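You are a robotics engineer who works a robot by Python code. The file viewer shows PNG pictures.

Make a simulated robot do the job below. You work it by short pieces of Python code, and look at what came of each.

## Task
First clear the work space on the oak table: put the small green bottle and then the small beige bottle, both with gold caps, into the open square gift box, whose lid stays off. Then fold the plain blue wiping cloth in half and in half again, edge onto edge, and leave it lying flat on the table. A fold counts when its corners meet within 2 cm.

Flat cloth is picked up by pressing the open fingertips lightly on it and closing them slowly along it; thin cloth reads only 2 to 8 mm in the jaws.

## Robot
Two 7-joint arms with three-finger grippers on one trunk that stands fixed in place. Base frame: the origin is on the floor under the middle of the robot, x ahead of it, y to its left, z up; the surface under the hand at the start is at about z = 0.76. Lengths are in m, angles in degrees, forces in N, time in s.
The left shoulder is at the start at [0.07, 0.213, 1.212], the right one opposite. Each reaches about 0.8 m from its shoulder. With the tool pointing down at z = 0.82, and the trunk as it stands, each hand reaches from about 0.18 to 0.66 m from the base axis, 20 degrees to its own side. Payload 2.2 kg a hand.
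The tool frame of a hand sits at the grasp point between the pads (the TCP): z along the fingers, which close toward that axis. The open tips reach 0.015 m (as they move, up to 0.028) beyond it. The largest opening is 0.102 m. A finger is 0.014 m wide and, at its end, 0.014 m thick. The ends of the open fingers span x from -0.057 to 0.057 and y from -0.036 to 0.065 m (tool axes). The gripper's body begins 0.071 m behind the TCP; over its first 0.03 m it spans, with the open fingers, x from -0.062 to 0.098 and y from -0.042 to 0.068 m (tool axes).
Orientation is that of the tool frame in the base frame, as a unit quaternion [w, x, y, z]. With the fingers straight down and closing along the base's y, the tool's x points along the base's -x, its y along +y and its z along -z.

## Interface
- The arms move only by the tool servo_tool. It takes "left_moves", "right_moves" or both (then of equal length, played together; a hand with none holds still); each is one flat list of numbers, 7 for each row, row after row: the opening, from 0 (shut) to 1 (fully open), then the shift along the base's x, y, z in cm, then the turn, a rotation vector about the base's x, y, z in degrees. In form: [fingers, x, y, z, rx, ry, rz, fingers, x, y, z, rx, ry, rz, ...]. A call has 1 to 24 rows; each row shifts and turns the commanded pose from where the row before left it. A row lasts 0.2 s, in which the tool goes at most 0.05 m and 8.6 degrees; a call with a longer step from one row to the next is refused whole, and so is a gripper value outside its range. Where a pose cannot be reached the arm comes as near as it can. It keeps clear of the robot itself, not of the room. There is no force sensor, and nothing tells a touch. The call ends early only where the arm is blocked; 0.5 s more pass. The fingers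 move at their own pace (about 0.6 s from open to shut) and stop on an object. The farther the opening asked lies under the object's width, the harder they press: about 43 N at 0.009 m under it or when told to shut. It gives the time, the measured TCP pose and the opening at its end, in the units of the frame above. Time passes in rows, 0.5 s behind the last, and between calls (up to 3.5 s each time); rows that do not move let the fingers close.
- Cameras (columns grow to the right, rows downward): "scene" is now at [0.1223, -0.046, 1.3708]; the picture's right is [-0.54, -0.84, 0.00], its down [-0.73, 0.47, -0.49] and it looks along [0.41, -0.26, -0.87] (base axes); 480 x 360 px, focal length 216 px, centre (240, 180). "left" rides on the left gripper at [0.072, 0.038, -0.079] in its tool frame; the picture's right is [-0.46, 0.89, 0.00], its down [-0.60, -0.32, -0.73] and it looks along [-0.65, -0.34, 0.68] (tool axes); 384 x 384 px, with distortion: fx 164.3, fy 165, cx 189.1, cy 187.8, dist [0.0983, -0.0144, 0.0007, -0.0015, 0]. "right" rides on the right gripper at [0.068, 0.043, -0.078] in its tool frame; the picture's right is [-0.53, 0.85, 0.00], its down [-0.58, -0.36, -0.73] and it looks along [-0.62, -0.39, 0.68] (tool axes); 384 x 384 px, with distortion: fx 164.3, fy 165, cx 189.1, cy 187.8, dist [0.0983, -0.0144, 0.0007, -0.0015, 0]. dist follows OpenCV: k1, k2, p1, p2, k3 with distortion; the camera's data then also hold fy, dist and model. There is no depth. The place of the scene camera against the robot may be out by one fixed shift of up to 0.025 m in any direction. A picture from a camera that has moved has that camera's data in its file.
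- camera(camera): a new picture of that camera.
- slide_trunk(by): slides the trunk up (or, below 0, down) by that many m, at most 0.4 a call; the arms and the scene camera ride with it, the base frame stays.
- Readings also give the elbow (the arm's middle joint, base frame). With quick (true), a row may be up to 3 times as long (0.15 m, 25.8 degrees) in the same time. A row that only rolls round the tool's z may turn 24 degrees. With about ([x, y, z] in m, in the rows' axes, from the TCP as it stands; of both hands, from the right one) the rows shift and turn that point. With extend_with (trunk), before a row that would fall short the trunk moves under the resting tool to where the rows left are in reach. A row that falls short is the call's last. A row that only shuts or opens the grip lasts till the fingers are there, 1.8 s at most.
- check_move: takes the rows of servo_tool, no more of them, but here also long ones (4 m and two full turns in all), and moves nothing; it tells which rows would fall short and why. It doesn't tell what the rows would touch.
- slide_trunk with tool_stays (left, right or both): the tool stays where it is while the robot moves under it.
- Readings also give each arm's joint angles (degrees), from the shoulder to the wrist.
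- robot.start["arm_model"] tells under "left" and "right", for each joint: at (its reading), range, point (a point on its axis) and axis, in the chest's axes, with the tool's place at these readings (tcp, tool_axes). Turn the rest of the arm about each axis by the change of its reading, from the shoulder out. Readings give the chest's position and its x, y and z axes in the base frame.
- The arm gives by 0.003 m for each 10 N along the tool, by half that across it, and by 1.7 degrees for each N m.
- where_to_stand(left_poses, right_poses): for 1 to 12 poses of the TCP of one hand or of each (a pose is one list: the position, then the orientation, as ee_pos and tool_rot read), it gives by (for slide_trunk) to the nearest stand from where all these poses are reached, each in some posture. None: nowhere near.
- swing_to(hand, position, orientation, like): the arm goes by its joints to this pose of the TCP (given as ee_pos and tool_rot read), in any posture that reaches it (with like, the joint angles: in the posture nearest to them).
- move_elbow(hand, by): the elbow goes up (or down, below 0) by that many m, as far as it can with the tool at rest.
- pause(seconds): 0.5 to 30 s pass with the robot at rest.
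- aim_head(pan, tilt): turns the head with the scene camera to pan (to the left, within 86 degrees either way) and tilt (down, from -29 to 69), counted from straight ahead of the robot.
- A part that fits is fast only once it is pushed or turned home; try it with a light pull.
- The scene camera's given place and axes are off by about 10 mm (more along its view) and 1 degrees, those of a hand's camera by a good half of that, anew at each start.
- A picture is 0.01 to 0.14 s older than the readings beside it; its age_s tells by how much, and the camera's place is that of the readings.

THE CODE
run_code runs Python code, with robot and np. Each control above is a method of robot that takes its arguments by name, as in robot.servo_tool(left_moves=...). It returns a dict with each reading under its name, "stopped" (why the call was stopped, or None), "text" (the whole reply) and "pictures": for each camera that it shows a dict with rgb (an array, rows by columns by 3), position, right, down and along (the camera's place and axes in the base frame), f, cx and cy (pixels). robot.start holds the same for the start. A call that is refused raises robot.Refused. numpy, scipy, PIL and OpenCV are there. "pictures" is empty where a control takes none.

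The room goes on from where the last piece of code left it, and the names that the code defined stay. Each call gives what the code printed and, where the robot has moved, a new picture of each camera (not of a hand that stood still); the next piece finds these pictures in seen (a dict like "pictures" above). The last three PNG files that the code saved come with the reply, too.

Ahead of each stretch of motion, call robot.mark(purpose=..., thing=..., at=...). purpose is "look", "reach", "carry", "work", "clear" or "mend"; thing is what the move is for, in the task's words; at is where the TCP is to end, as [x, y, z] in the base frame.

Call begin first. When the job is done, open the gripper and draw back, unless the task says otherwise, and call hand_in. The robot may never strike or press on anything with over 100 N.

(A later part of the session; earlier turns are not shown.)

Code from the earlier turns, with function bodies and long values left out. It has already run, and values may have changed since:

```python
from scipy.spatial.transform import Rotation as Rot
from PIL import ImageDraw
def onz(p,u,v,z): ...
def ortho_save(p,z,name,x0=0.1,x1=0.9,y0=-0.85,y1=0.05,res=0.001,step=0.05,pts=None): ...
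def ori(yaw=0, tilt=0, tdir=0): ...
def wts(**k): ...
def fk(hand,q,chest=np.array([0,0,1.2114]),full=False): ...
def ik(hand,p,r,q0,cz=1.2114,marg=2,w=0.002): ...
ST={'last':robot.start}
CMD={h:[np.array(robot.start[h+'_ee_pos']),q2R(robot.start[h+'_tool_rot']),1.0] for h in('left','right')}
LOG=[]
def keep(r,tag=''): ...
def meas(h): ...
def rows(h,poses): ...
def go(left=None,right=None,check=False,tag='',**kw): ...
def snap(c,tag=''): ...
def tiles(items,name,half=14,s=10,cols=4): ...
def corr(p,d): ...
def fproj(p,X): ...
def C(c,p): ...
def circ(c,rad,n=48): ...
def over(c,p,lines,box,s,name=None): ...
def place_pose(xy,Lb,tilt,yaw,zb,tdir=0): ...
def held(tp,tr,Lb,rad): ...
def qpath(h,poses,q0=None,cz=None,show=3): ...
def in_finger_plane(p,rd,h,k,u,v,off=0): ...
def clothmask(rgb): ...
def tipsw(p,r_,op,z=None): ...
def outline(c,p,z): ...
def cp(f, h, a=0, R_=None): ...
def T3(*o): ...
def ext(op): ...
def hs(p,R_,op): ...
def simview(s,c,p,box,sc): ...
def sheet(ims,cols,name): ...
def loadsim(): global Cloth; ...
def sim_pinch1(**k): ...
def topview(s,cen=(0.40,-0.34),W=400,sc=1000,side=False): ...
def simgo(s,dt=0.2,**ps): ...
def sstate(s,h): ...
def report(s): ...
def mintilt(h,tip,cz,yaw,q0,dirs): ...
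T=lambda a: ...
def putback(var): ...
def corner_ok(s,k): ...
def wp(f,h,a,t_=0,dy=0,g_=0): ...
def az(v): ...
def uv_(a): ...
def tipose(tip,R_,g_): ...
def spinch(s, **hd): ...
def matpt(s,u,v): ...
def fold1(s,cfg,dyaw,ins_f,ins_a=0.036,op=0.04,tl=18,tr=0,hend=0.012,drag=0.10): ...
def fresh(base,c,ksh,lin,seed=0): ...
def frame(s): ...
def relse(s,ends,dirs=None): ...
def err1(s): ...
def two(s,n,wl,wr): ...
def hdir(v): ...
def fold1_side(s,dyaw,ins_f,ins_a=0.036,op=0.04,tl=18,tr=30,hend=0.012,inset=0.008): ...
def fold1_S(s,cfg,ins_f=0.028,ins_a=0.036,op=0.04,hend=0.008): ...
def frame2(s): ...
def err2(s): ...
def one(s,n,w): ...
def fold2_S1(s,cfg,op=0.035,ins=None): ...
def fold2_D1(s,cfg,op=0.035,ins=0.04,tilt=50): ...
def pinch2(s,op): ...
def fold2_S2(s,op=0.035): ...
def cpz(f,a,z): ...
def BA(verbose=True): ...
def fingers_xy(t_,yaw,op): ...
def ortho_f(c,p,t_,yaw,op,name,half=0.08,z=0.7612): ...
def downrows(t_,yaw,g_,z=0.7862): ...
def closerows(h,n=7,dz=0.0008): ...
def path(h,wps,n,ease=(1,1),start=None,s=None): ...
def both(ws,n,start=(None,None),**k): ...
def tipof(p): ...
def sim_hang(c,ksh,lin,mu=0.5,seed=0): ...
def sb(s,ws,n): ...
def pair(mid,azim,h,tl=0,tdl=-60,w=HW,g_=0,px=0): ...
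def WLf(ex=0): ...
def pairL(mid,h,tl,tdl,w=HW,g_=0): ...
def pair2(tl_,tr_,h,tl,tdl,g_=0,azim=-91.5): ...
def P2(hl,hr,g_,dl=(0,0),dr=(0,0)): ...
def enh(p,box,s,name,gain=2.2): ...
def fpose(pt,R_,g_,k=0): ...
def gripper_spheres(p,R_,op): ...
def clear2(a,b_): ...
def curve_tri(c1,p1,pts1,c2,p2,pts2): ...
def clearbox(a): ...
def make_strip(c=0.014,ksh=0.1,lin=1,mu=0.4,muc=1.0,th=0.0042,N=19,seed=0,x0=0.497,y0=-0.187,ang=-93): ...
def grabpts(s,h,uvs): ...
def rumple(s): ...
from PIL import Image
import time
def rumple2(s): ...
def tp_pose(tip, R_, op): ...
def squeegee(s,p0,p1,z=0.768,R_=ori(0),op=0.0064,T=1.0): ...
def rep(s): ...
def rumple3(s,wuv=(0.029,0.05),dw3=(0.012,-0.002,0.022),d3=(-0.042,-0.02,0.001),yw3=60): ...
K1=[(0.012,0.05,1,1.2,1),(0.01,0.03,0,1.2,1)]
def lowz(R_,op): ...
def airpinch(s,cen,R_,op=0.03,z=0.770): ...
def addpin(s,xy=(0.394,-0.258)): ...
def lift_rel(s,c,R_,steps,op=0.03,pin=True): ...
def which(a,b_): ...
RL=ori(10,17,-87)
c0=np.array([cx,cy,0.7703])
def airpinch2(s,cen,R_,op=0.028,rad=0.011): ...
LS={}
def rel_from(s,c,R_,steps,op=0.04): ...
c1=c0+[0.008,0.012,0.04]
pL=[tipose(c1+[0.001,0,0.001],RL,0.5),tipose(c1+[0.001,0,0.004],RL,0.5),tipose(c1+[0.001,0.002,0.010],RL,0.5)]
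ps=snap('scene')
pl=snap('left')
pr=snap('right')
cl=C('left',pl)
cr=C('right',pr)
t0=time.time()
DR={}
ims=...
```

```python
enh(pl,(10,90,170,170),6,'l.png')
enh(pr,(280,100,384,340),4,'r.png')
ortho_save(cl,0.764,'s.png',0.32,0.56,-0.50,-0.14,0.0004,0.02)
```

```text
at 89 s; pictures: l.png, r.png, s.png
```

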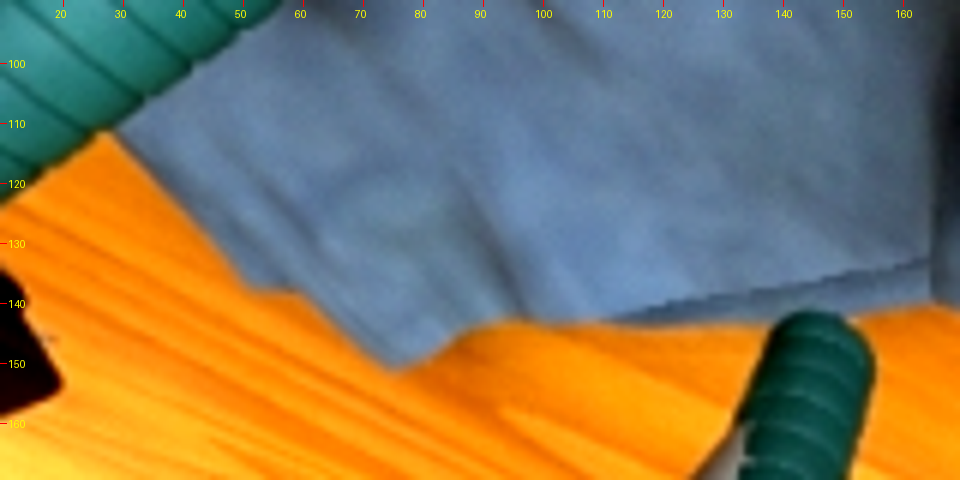

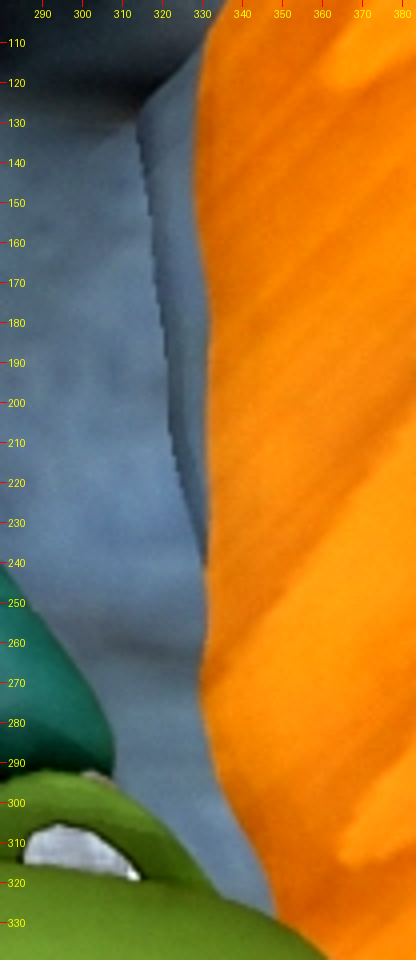

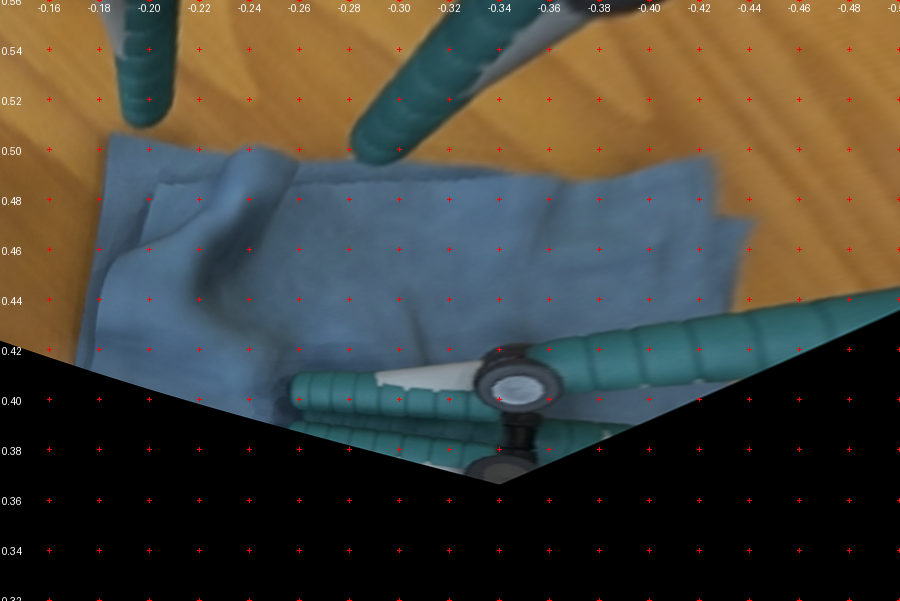

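```python
last=None; idx=[]
for i,(c,p,r,tag) in enumerate(LOG):
    if r['time']>55 and (r['time'],c)!=last:
        if c=='left':
            Rl=Rot.from_quat(np.roll(r['left_tool_rot'],-1)); tp=tipsw(r['left_ee_pos'],Rl,r['left_opening'])
            Rr_=Rot.from_quat(np.roll(r['right_tool_rot'],-1)); tr=tipsw(r['right_ee_pos'],Rr_,r['right_opening'])
            if not idx or LOG[idx[-1]][2]['time']!=r['time']:
                idx.append(i); print(i,r['time'],tag,'L f0',tp[0].round(4),'zs',tp[:,2].round(4),r['left_opening'],'R',tr.mean(0).round(3),tr[:,2].round(4),r['right_opening'])
ims=[]
for i in idx[-16:]:
    im=Image.fromarray(LOG[i][1]['rgb']).crop((110,50,270,210)).resize((320,320),Image.LANCZOS); ImageDraw.Draw(im).text((4,4),str(i)+' t=%.1f'%LOG[i][2]['time'],fill=(255,255,0)); ims.append(im)
sheet(ims,4,'s.png')
```

```text
45 56.4  L f0 [ 0.4272 -0.1692  0.8156] zs [0.8156 0.8162 0.816 ] 0.0062 R [ 0.551 -0.31   0.816] [0.816 0.816 0.816] 0.0057
48 59.1  L f0 [ 0.5034 -0.1991  0.9875] zs [0.9875 0.9908 0.9923] 0.0062 R [ 0.505 -0.388  0.991] [0.9909 0.9909 0.9909] 0.0058
53 65.7  L f0 [ 0.3251 -0.2202  0.8344] zs [0.8344 0.838  0.8372] 0.0054 R [ 0.327 -0.409  0.839] [0.839 0.839 0.839] 0.0058
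56 68.0  L f0 [ 0.4384 -0.2239  0.77  ] zs [0.77   0.7734 0.774 ] 0.0054 R [ 0.426 -0.412  0.773] [0.773 0.773 0.773] 0.0058
59 70.6  L f0 [ 0.4313 -0.1776  0.8333] zs [0.8333 0.8431 0.8451] 0.0413 R [ 0.435 -0.411  0.833] [0.833  0.8329 0.833 ] 0.0405
62 72.0  L f0 [ 0.4442 -0.2144  0.7922] zs [0.7922 0.8096 0.8095] 0.0413 R [ 0.435 -0.411  0.833] [0.833  0.8329 0.833 ] 0.0405
64 73.0  L f0 [ 0.4459 -0.2202  0.7652] zs [0.7652 0.7826 0.7825] 0.0413 R [ 0.434 -0.41   0.833] [0.8334 0.8333 0.8334] 0.0405
66 74.3  L f0 [ 0.4625 -0.2121  0.7641] zs [0.7641 0.7815 0.7814] 0.0413 R [ 0.435 -0.411  0.833] [0.8331 0.833  0.8331] 0.0405
69 76.5  L f0 [ 0.4627 -0.2116  0.764 ] zs [0.764  0.7814 0.7813] 0.0413 R [ 0.395 -0.252  0.774] [0.777  0.7769 0.7674] 0.0057
71 77.7  L f0 [ 0.4819 -0.203   0.7638] zs [0.7638 0.7813 0.781 ] 0.0413 R [ 0.393 -0.25   0.771] [0.7747 0.7747 0.7651] 0.0059
74 78.8  L f0 [ 0.4743 -0.2044  0.7874] zs [0.7874 0.8048 0.8048] 0.0413 R [ 0.393 -0.25   0.771] [0.7744 0.7744 0.7648] 0.0059
77 80.8  L f0 [ 0.4866 -0.2094  0.7663] zs [0.7663 0.7837 0.7836] 0.0413 R [ 0.393 -0.25   0.771] [0.7744 0.7743 0.7647] 0.0059
80 81.9  L f0 [ 0.5014 -0.2009  0.7664] zs [0.7664 0.7838 0.7837] 0.0413 R [ 0.393 -0.25   0.771] [0.7744 0.7743 0.7648] 0.0059
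87 83.6  L f0 [ 0.4756 -0.209   0.7963] zs [0.7963 0.8061 0.8048] 0.028 R [ 0.393 -0.25   0.771] [0.7743 0.7742 0.7647] 0.0059
90 85.9  L f0 [ 0.4749 -0.22    0.767 ] zs [0.767  0.7711 0.7705] 0.0037 R [ 0.393 -0.25   0.771] [0.7743 0.7742 0.7647] 0.0059
93 87.5  L f0 [ 0.4818 -0.2099  0.8069] zs [0.8069 0.811  0.8104] 0.0037 R [ 0.394 -0.251  0.772] [0.775  0.7749 0.7653] 0.0059
96 88.6  L f0 [ 0.4797 -0.1849  0.8105] zs [0.8105 0.825  0.823 ] 0.0484 R [ 0.394 -0.251  0.771] [0.7743 0.7742 0.7647] 0.0059
at 89 s; pictures: s.png
```

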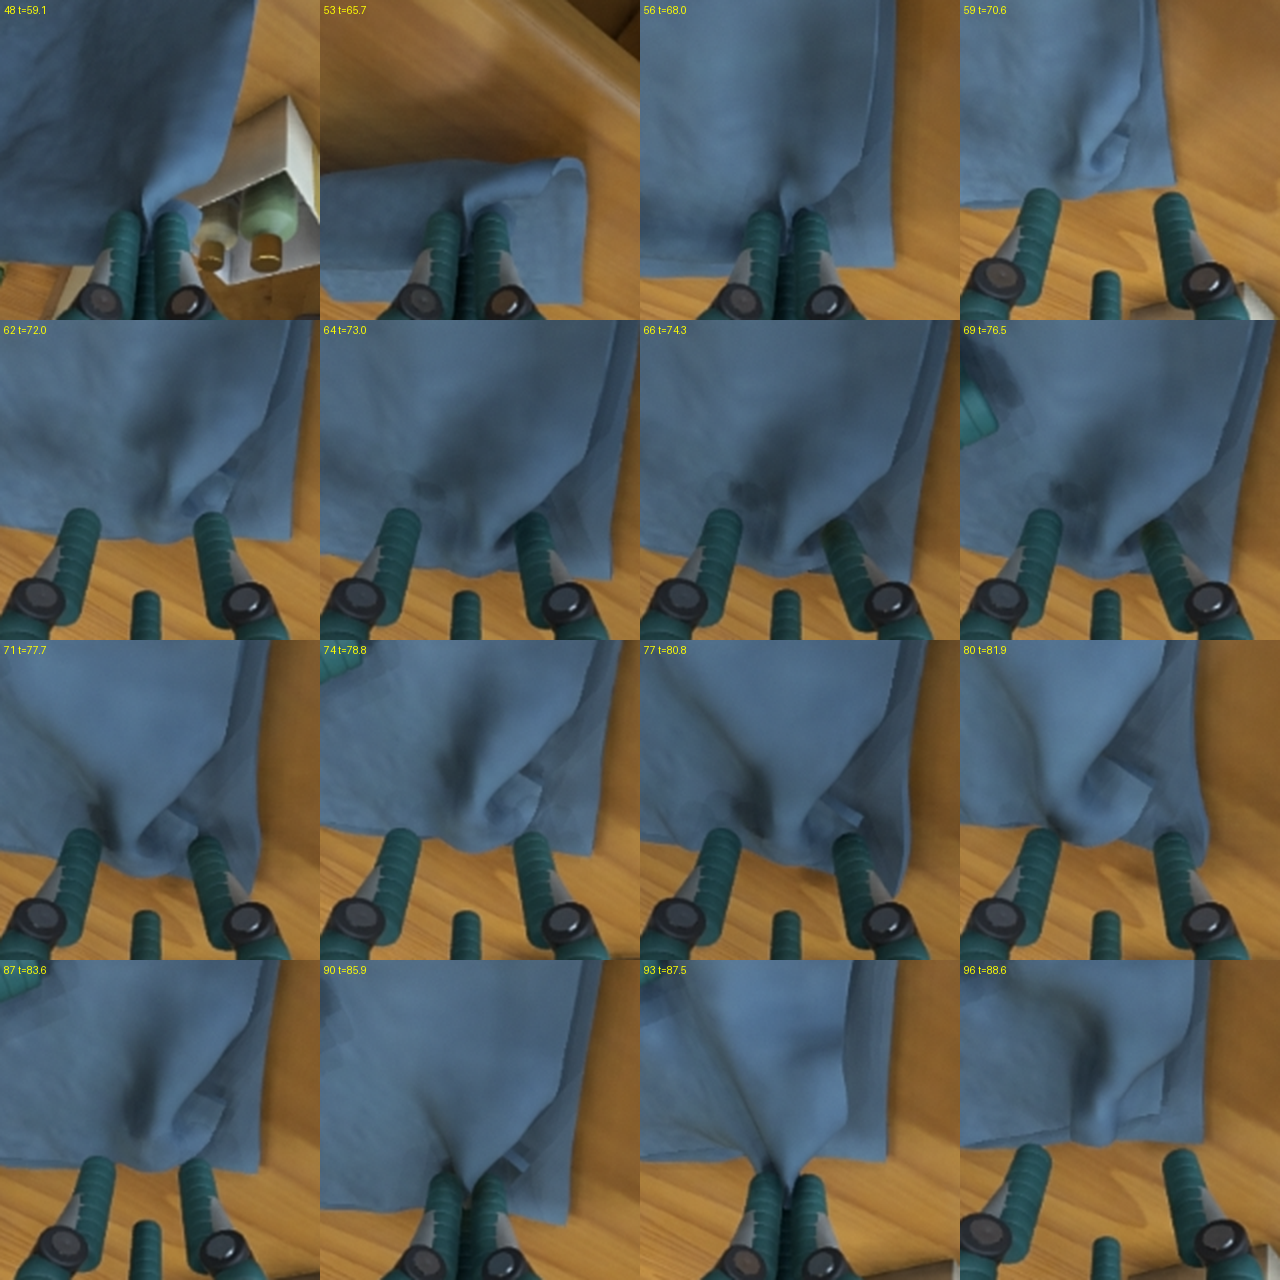

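```python
enh(LOG[59][1],(170,95,240,155),14,'l.png'); enh(LOG[62][1],(195,105,265,170),14,'r.png')
print(LOG[59][1]['position'],LOG[62][1]['position'])
for i in range(56,66): print(i,LOG[i][0],LOG[i][2]['time'])
```

```text
[ 0.3509 -0.1549  0.9302] [ 0.3643 -0.1755  0.8849]
56 left 68.0
57 scene 68.0
58 right 70.6
59 left 70.6
60 scene 70.6
61 scene 70.6
62 left 72.0
63 scene 72.0
64 left 73.0
65 scene 73.0
at 89 s; pictures: l.png, r.png
```

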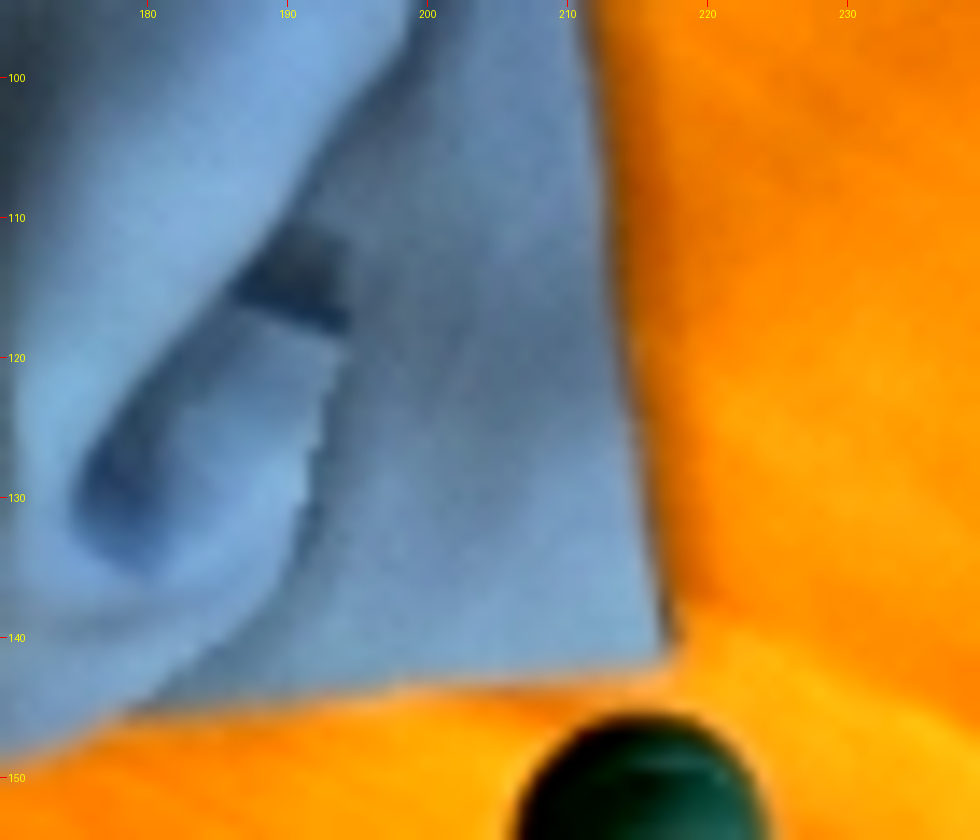

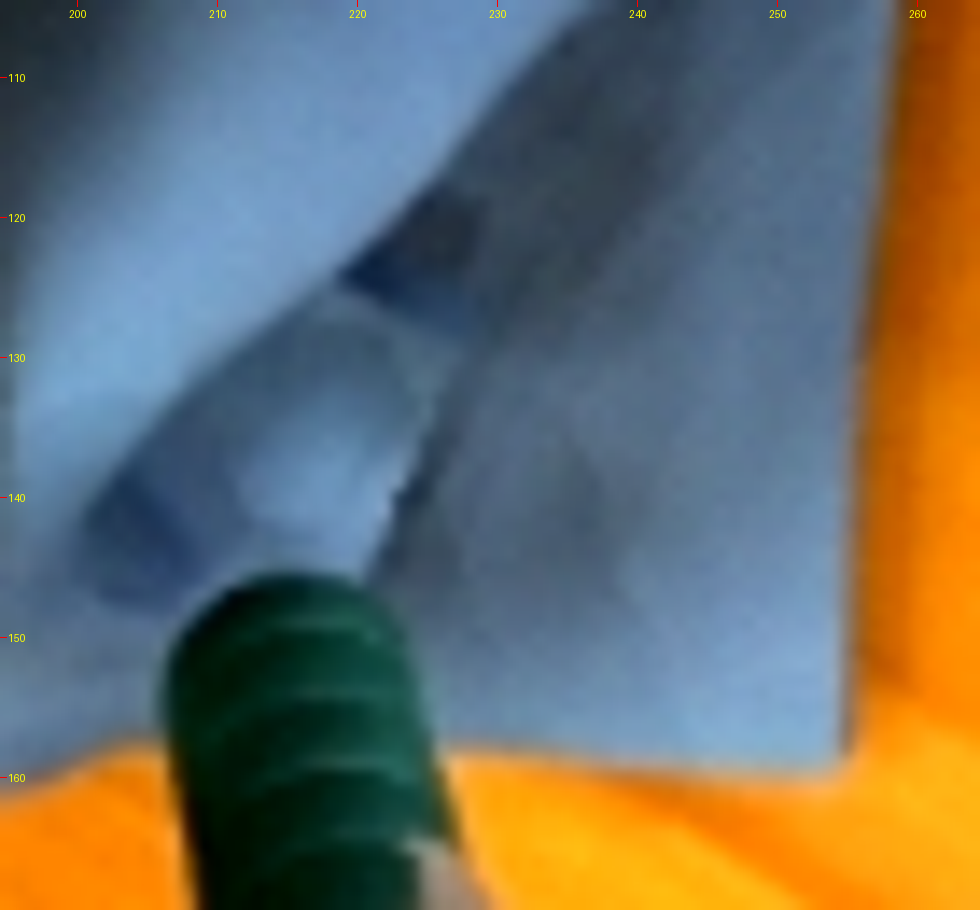

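```python
import cv2
def ortho_arr(c,z,x0,x1,y0,y1,res):
    xs=np.arange(x1,x0,-res); ys=np.arange(y1,y0,-res); Y,X=np.meshgrid(ys,xs)
    P=np.stack([X.ravel(),Y.ravel(),np.full(X.size,z)],1); uv=fproj(c,P); 
    return cv2.remap(c['rgb'],uv[:,0].reshape(X.shape).astype('f4'),uv[:,1].reshape(X.shape).astype('f4'),cv2.INTER_CUBIC)
def hp(a,s=12):
    g=np.log(a.astype('f4').mean(2)+5); return cv2.GaussianBlur(g,(0,0),1.2)-cv2.GaussianBlur(g,(0,0),s)
rows_=[]
for z in(0.758,):
    a=ortho_arr(cl,z,0.42,0.60,-0.26,-0.06,0.0004); b=ortho_arr(cr,z,0.42,0.60,-0.26,-0.06,0.0004); c_=ortho_arr(C('scene',ps),z,0.42,0.60,-0.26,-0.06,0.0004)
    rows_+=[Image.fromarray(np.clip(128+hp(x)*1500,0,255).astype('u1')).convert('RGB') for x in(a,b)]+[Image.fromarray(x) for x in (a,b)]
sheet(rows_,2,'s.png')
```

```text
at 89 s; pictures: s.png
```

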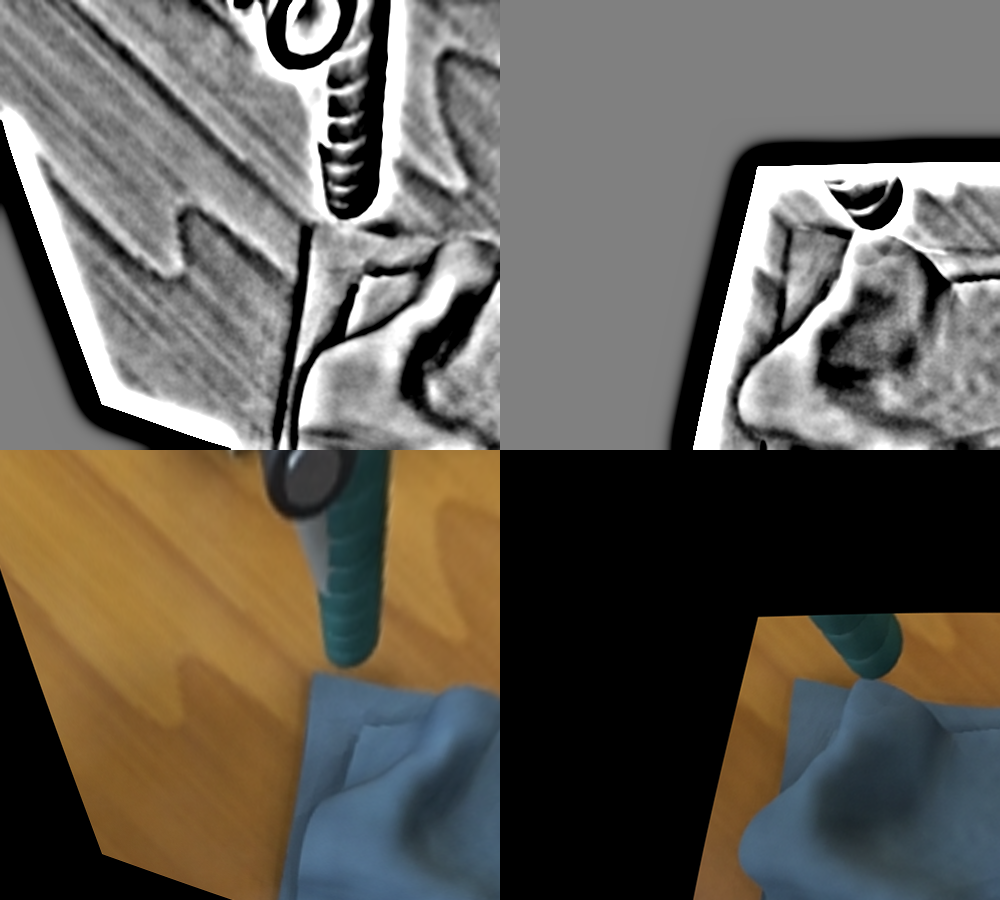

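```python
for i,uvD,uvA in[(87,(238.5,156),(222.5,121)),(90,(232.5,182),(211,155.5)),(93,(232.5,150),None),(96,(231,141),(209.5,126.5))]:
    c_=C('left',LOG[i][1]); print(i,'D',onz(c_,*uvD,0.763).round(4),'A',None if uvA is None else onz(c_,*uvA,0.768).round(4))
ims=[ortho_save(C('left',LOG[i][1]),0.764,None,0.42,0.53,-0.28,-0.16,0.00028,0.02) for i in(74,77,80,87,90,96)]
sheet(ims,3,'s.png')
```

```text
87 D [ 0.5078 -0.1894  0.763 ] A [ 0.4658 -0.198   0.768 ]
90 D [ 0.5068 -0.1912  0.763 ] A [ 0.4706 -0.2023  0.768 ]
93 D [ 0.5073 -0.1849  0.763 ] A None
96 D [ 0.5075 -0.1842  0.763 ] A [ 0.4847 -0.2016  0.768 ]
at 89 s; pictures: s.png
```

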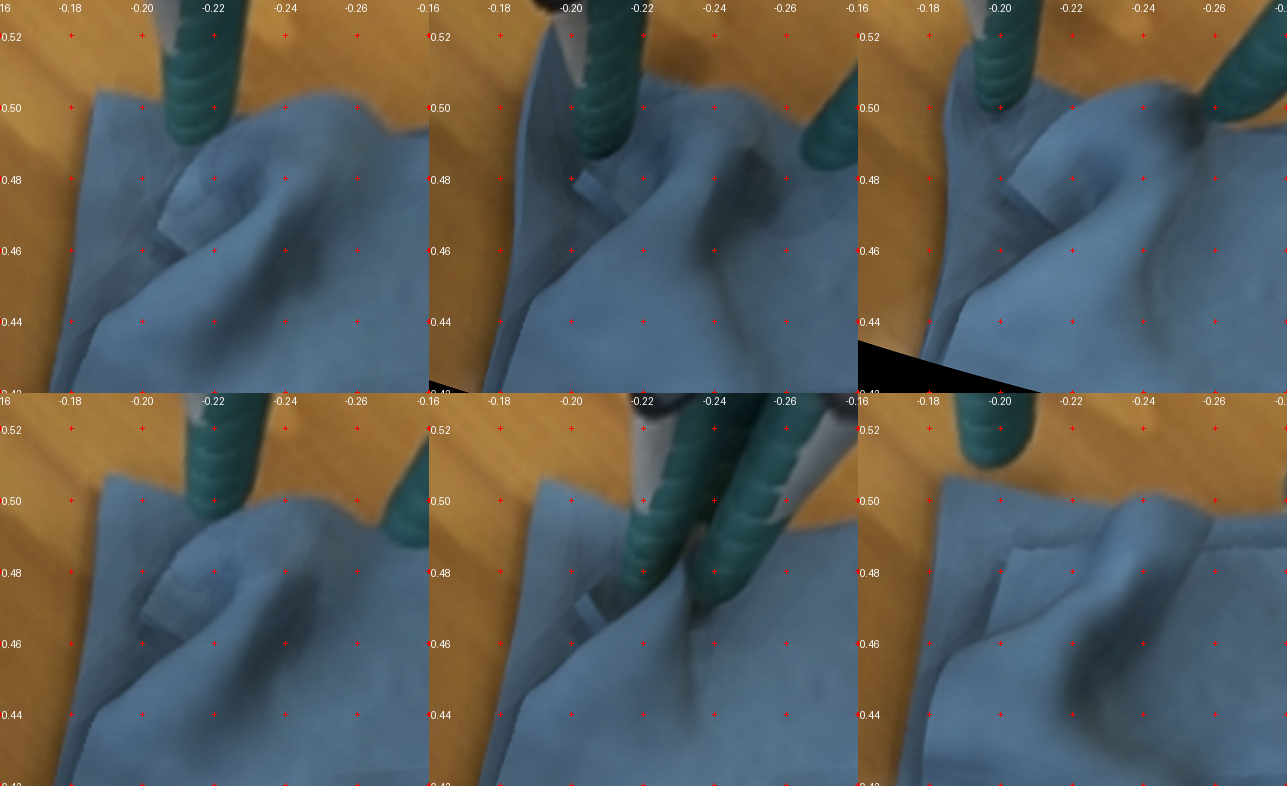

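```python
gF=0.5
s0=np.array([0.475,-0.2165,0.7697]); s1=s0+[0.016,0.021,0]
pA=path('left',[fpose(s0+[0,0.003,0.018],RL,gF),fpose(s0,RL,gF)],6)
pB=path('left',[fpose(s1,RL,gF)],6,start=list(pA[-1]))
pL=pA+pB
print(min(clear2(p,CMD['right']) for p in pL), tipsw(pA[-1][0],RL,0.049).round(3))
r=robot.check_move(left_moves=rows('left',pL)); print(r['text'][:200])
if 'every row is in reach' in r['text']:
    robot.mark(purpose='mend',thing='blue wiping cloth',at=pL[-1][0].tolist())
    go(left=pL)
    ps=snap('scene'); pl=snap('left'); pr=snap('right')
    enh(pl,(100,50,280,210),5,'l.png'); enh(pr,(200,10,384,170),5,'r.png'); ortho_save(C('left',pl),0.764,'s.png',0.36,0.56,-0.32,-0.14,0.0002,0.02)
```

```text
0.016430912961595334 [[ 0.475 -0.217  0.77 ]
 [ 0.456 -0.266  0.784]
 [ 0.51  -0.257  0.783]]
left hand would fall short: row 4, 5 (row 4: joint 2 at its end (1 is at the shoulder); short by 0.009 m and 0.0 degrees; another posture of the arm reaches the last pose; with extend_with the robot l
at 89 s; pictures: scene
```

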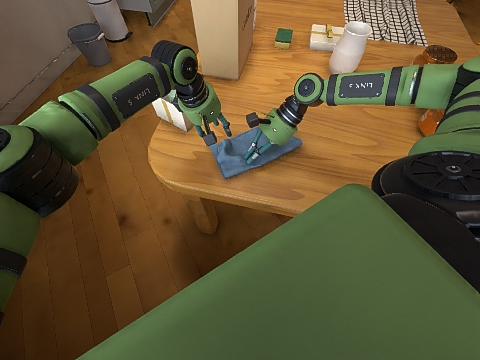

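```python
gF=0.45; RF2=ori(10,25,-85)
s0=np.array([0.475,-0.217,0.7712]); s1=s0+[0.016,0.021,0]
pA=path('left',[fpose(s0+[0,0.004,0.018],RF2,gF),fpose(s0,RF2,gF)],6)
pB=path('left',[fpose(s1,RF2,gF)],6,start=list(pA[-1]))
pL=pA+pB
print(min(clear2(p,CMD['right']) for p in pL), tipsw(pA[-1][0],RF2,0.044).round(3))
r=robot.check_move(left_moves=rows('left',pL)); print(r['text'][:200])
if 'every row is in reach' in r['text']:
    robot.mark(purpose='mend',thing='blue wiping cloth',at=pL[-1][0].tolist())
    go(left=pL)
    ps=snap('scene'); pl=snap('left'); pr=snap('right')
    enh(pl,(100,50,280,210),5,'l.png'); enh(pr,(200,10,384,170),5,'r.png'); ortho_save(C('left',pl),0.764,'s.png',0.36,0.56,-0.32,-0.14,0.0002,0.02)
```

```text
0.02200848669620224 [[ 0.475 -0.217  0.771]
 [ 0.457 -0.26   0.791]
 [ 0.507 -0.252  0.789]]
every row is in reach
left pos [ 0.4962 -0.2099  0.8084] err mm [ 1.4  0.4 -0.5] rot err [ 0.   0.2 -0.2] open 0.044 q [76.1, -12.8, -91.9, 51.8, -91.8, 59.4, -107.8]
stopped None t 91.3 chest [-0.0006, 0.0009, 1.1135]
at 91 s; pictures: scene, left, l.png, r.png, s.png
```

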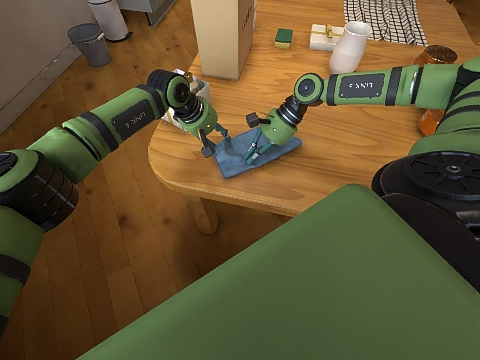

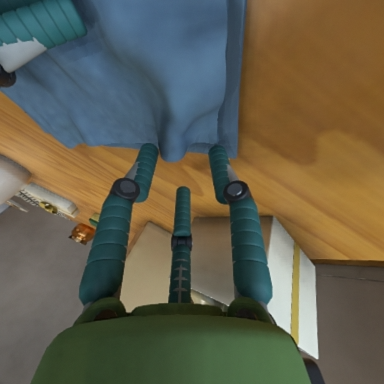

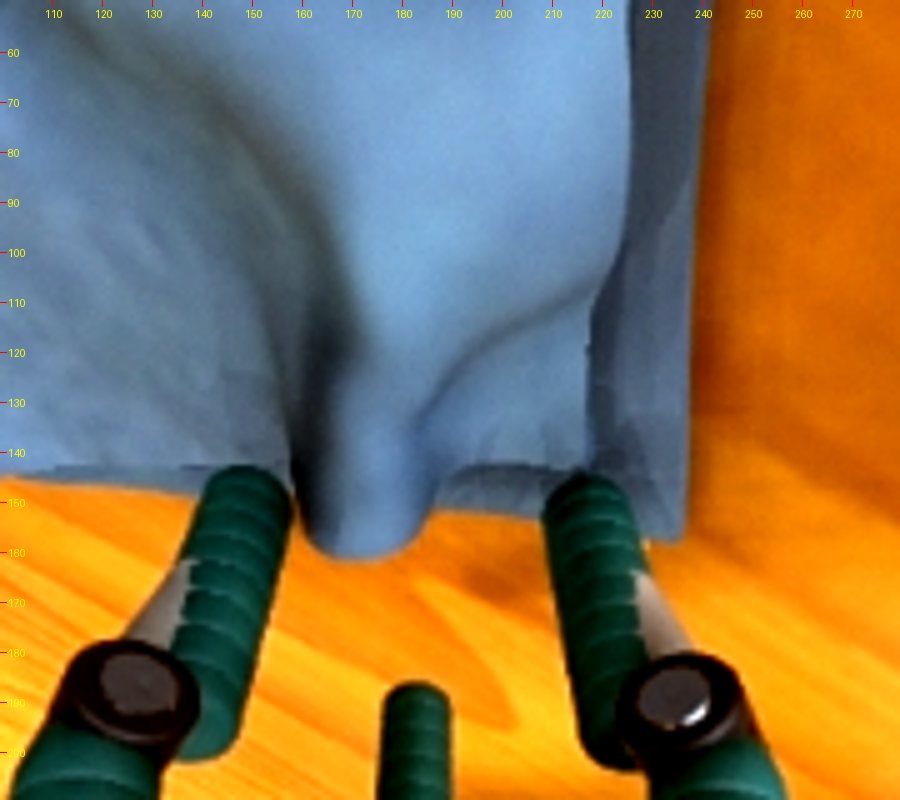

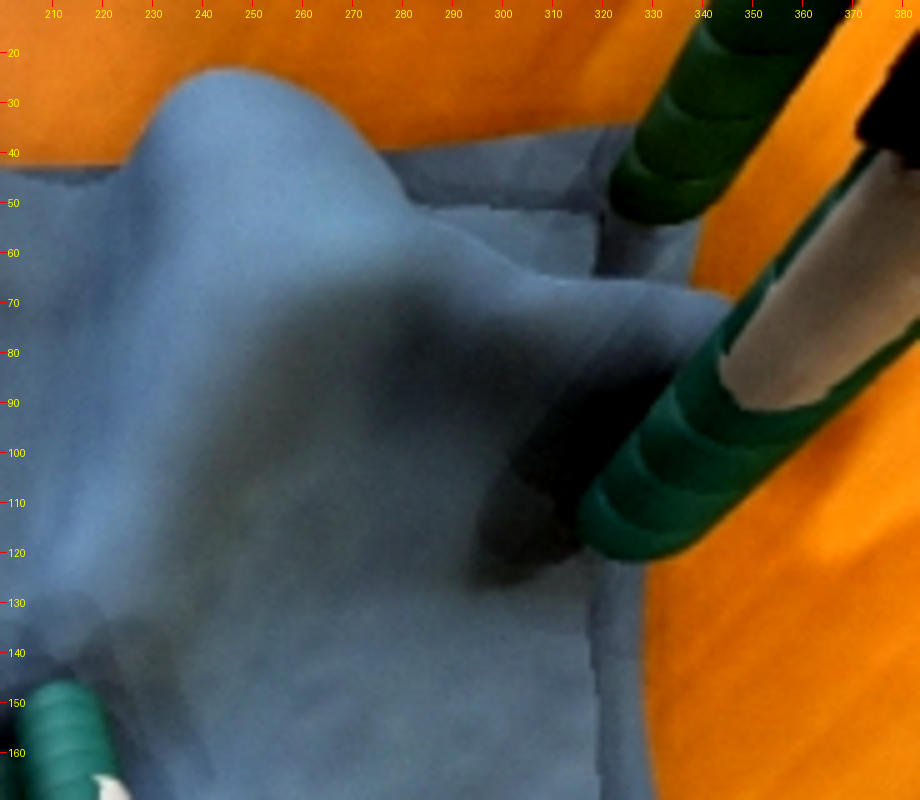

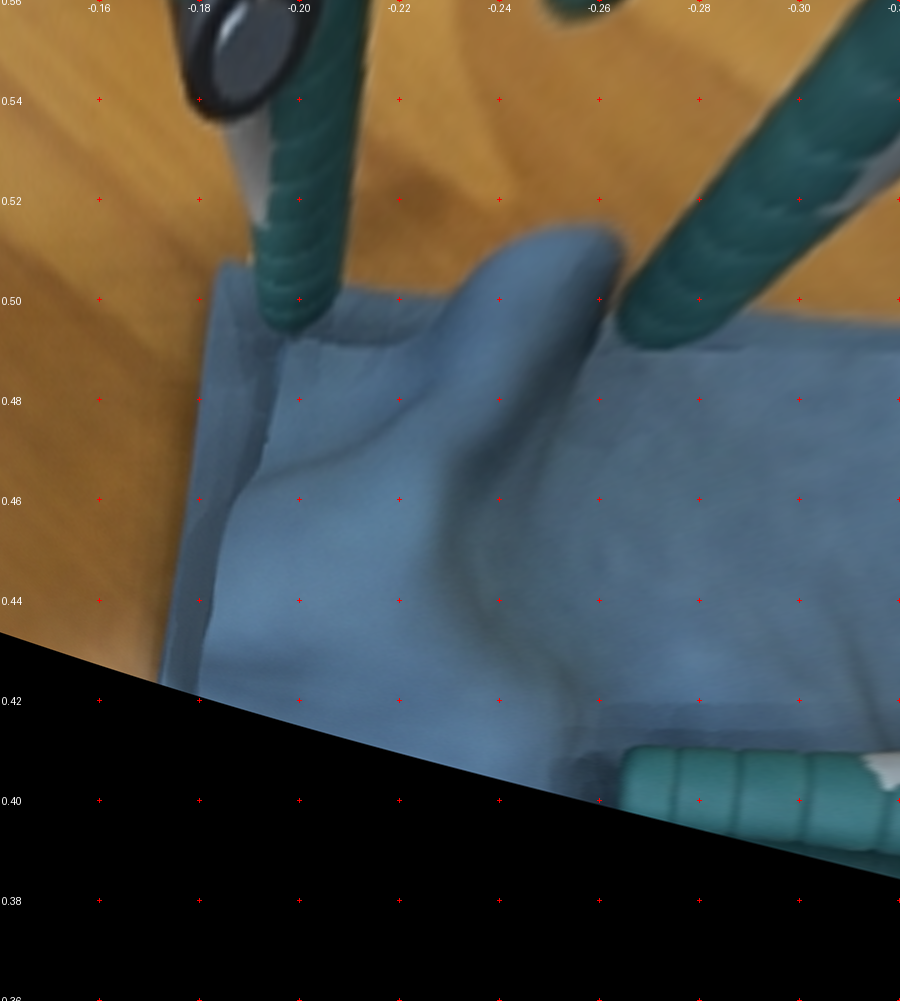

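```python
s0=np.array([0.476,-0.214,0.7692]); s1=s0+[0.018,0.017,0]
cur=s1*0+[0.491,-0.196,0.7712]
pA=path('left',[fpose([0.486,-0.201,0.779],RF2,gF),fpose(s0+[0.001,0.001,0.007],RF2,gF),fpose(s0,RF2,gF)],5)
pB=path('left',[fpose(s1,RF2,gF)],6,start=list(pA[-1]))
pL=pA+pB
robot.mark(purpose='mend',thing='blue wiping cloth',at=pL[-1][0].tolist())
go(left=pL)
ps=snap('scene'); pl=snap('left'); pr=snap('right')
enh(pl,(100,50,280,210),5,'l.png'); enh(pr,(200,10,384,170),5,'r.png'); ortho_save(C('left',pl),0.764,'s.png',0.36,0.56,-0.32,-0.14,0.0002,0.02)
```

```text
left pos [ 0.4984 -0.2118  0.8063] err mm [ 0.6 -0.5 -0.6] rot err [ 0.   0.2 -0.2] open 0.044 q [75.9, -13.7, -91.7, 49.7, -91.5, 59.4, -109.0]
stopped None t 93.9 chest [-0.0008, 0.0008, 1.1135]
at 94 s; pictures: scene, l.png, r.png, s.png
```

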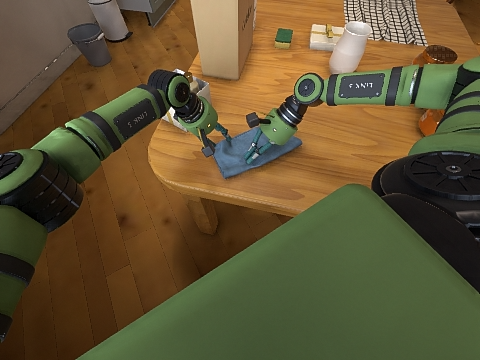

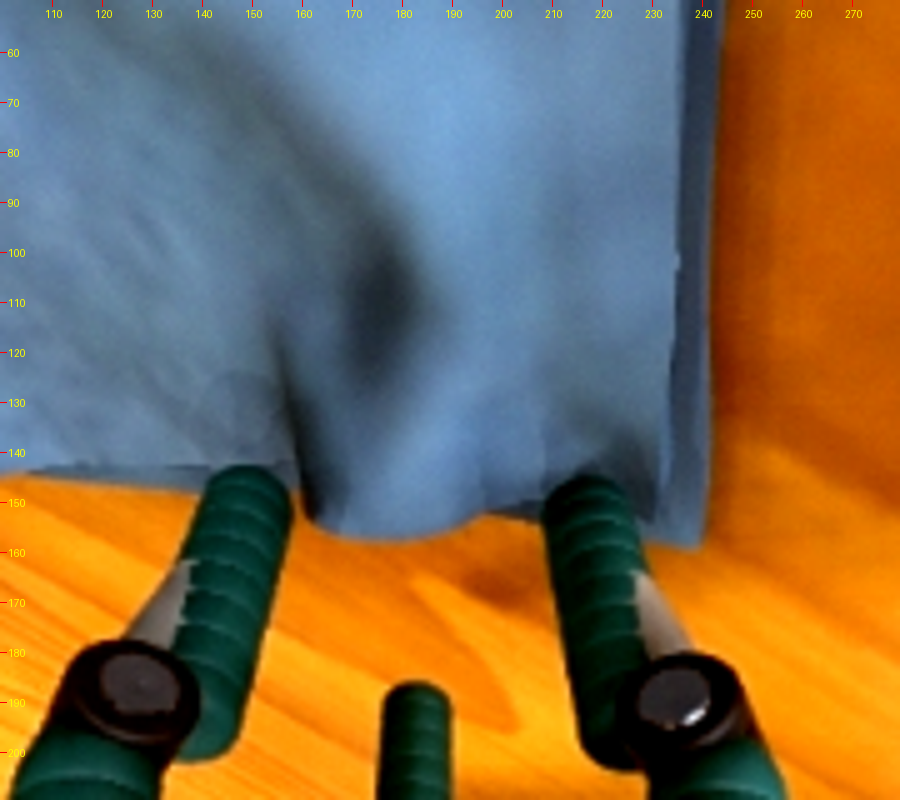

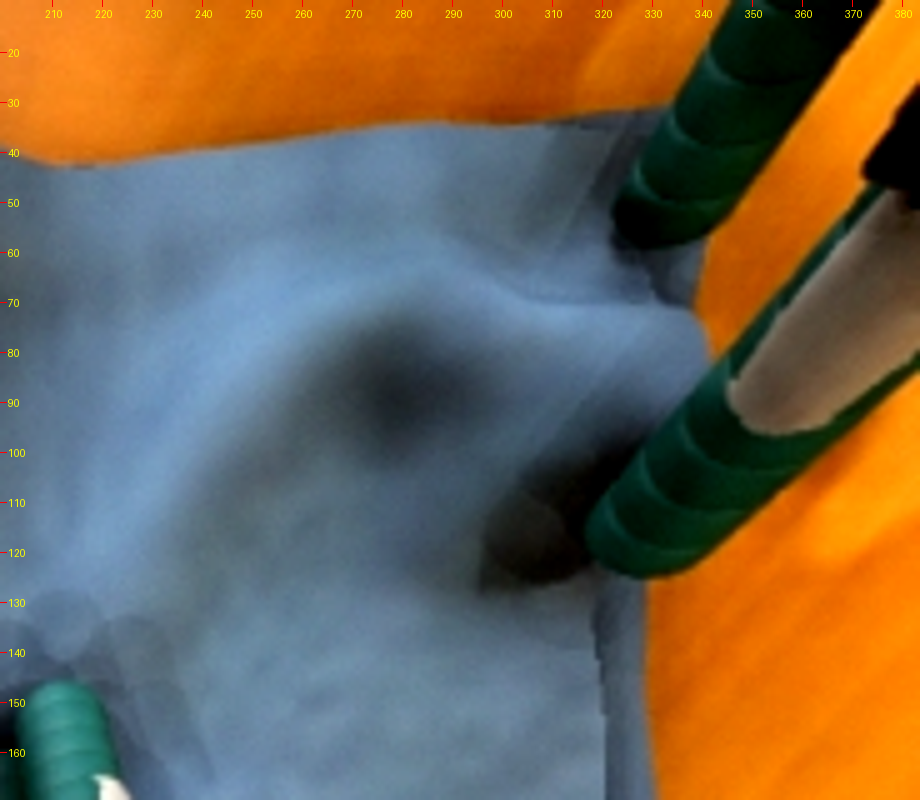

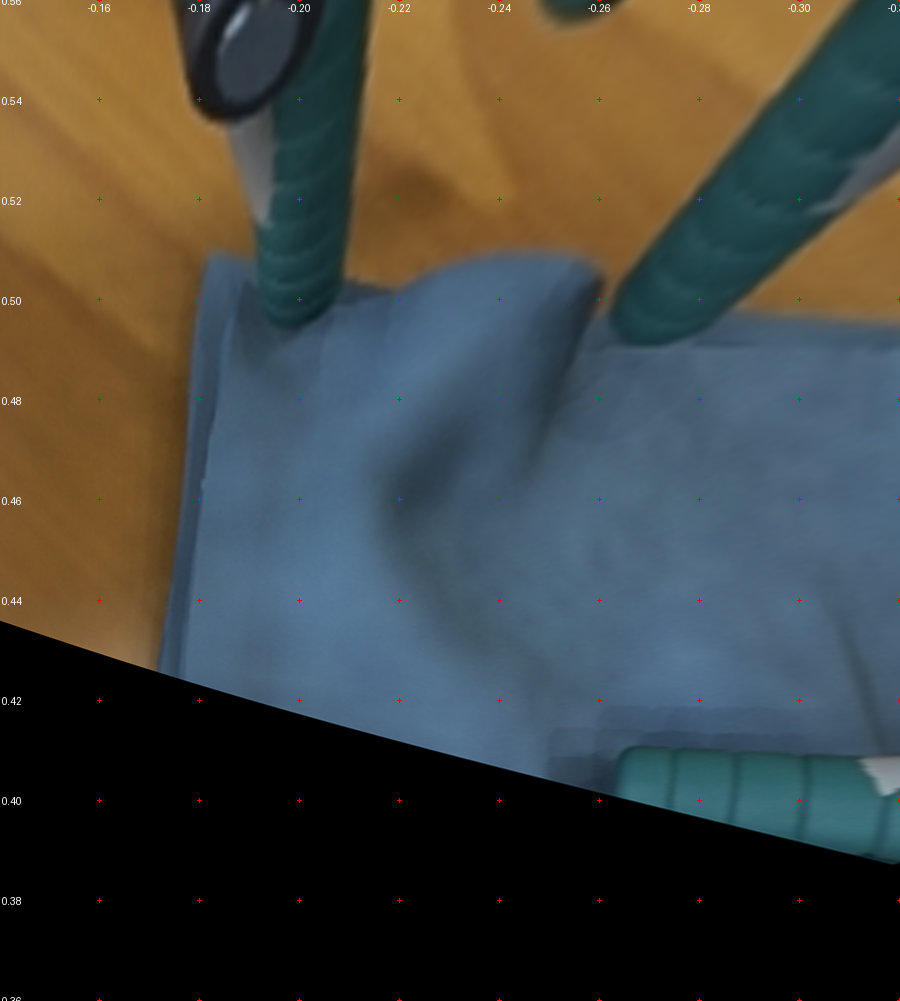

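```python
am=robot.start['arm_model']['right']
print([j['range'] for j in am['joints']] if 'joints' in am else am.keys())
q0=np.array(ST['last']['right_joint angles']); cz=ST['last']['chest position'][2]; print(q0)
def tryp(nm,tip,R_,q=q0):
    p=tipose(tip,R_,0); pp=path('right',[p],14); qq=q.copy()
    for P,Rr,g_ in pp: qq,e,ea=ik('right',np.array(P),Rr,qq,cz)
    print(nm,np.round(qq),round(e,4),round(ea,1))
for yw in(-60,-120,-180):
    tryp(f'R->L start {yw}',[0.42,-0.425,0.765],ori(yw,30,90))
    for tl in(30,45): tryp(f'R->L end {yw} {tl}',[0.44,-0.22,0.78],ori(yw,tl,-90))
for yw in(-60,-120):
    tryp(f'L->R start {yw}',[0.44,-0.19,0.765],ori(yw,30,-90))
    tryp(f'L->R end {yw}',[0.42,-0.40,0.78],ori(yw,55,90))
```

```text
dict_keys(['at', 'range', 'point', 'axis', 'slides', 'tcp', 'tool_axes'])
[  58.8   79.7  -85.6  106.6  -60.3   49.1 -107.9]
R->L start -60 [  63.   76.  -83.   72.  -59.   74. -134.] 0.0 0.0
R->L end -60 30 [  80.   32. -101.  103. -111.  105.  -47.] 0.0 0.0
R->L end -60 45 [  80.   21. -109.   94. -111.  113.  -43.] 0.0 0.0
R->L start -120 [ 66.  76. -86.  72. -58.  74. -74.] 0.0 0.0
R->L end -120 30 [  74.   33.  -93.  103. -116.  110.   11.] 0.0 0.0
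R->L end -120 45 [  80.   21. -109.   94. -111.  113.   17.] 0.0 0.0
R->L start -180 [ 68.  76. -89.  72. -57.  73. -15.] 0.0 0.0
R->L end -180 30 [  70.   33.  -89.  103. -118.  113.   69.] 0.0 0.0
R->L end -180 45 [  80.   21. -109.   94. -111.  113.   77.] 0.0 0.0
L->R start -60 [  78.   26. -102.   99. -111.  104.  -44.] 0.0 0.0
L->R end -60 [  56.   66.  -81.   47.  -35.   92. -153.] 0.0 0.0
L->R start -120 [  72.   27.  -93.   99. -116.  110.   13.] 0.0 0.0
L->R end -120 [ 59.  66. -86.  47. -32.  91. -94.] 0.0 0.0
at 94 s; pictures: none, as the robot has not moved
```

```python
s2=s1+[0.004,0.004,0]
RB=ori(-67,25,83); gB=0.45
print(tipsw(np.zeros(3),RB,0.044).round(3))
kB=int(np.argmin(tipsw(np.zeros(3),RB,0.044)[:,2])); print(kB)
pL=[fpose(s1+(s2-s1)*0.5,RF2,gF),fpose(s2,RF2,gF),fpose(s2+[0,0,-0.002],RF2,gF),fpose(s2+[0,0,-0.004],RF2,gF)]
pr0=CMD['right']
hovB=fpose([0.455,-0.425,0.81],RB,gB,kB)
pR=[tuple(pr0)]*3+path('right',[(pr0[0]+[0.0,-0.003,0.022],pr0[1],0.12),(pr0[0]+[0.015,-0.05,0.045],ori(-67,36,83),0.25),hovB],9)
pL+= [pL[-1]]*(len(pR)-len(pL))
print(min(clear2(a,b) for a,b in zip(pL,pR)))
r=go(left=pL,right=pR,check=True)
if 'every row is in reach' in r['text']:
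    robot.mark(purpose='mend',thing='blue wiping cloth',at=pR[-1][0].tolist())
    go(left=pL,right=pR)
    ps=snap('scene'); pl=snap('left'); pr=snap('right')
    ortho_save(C('left',pl),0.765,'l.png',0.32,0.56,-0.50,-0.14,0.0004,0.02); ortho_save(C('right',pr),0.765,'r.png',0.32,0.56,-0.50,-0.26,0.00027,0.02); ortho_save(C('scene',ps),0.765,'s.png',0.32,0.56,-0.50,-0.14,0.0004,0.02)
```

```text
[[ 0.028  0.022 -0.019]
 [-0.022  0.028 -0.019]
 [-0.002 -0.014 -0.038]]
2
0.05218367349512465
left_moves 12 max step 0.28 0.0
right_moves 12 max step 2.92 2.71
every row is in reach
left pos [ 0.5022 -0.2068  0.8036] err mm [0.4 0.5 0.7] rot err [ 0.1  0.3 -0.1] open 0.044 q [75.6, -13.4, -91.7, 49.0, -91.2, 59.4, -110.2]
right pos [ 0.4542 -0.411   0.8491] err mm [-2.6 -0.5  1.4] rot err [ 0.1 -0.1  0.2] open 0.0442 q [73.3, 76.0, -82.5, 81.6, -67.5, 76.3, -112.8]
stopped None t 96.8 chest [-0.001, 0.0008, 1.1134]
at 97 s; pictures: scene, right, left, l.png, r.png, s.png
```

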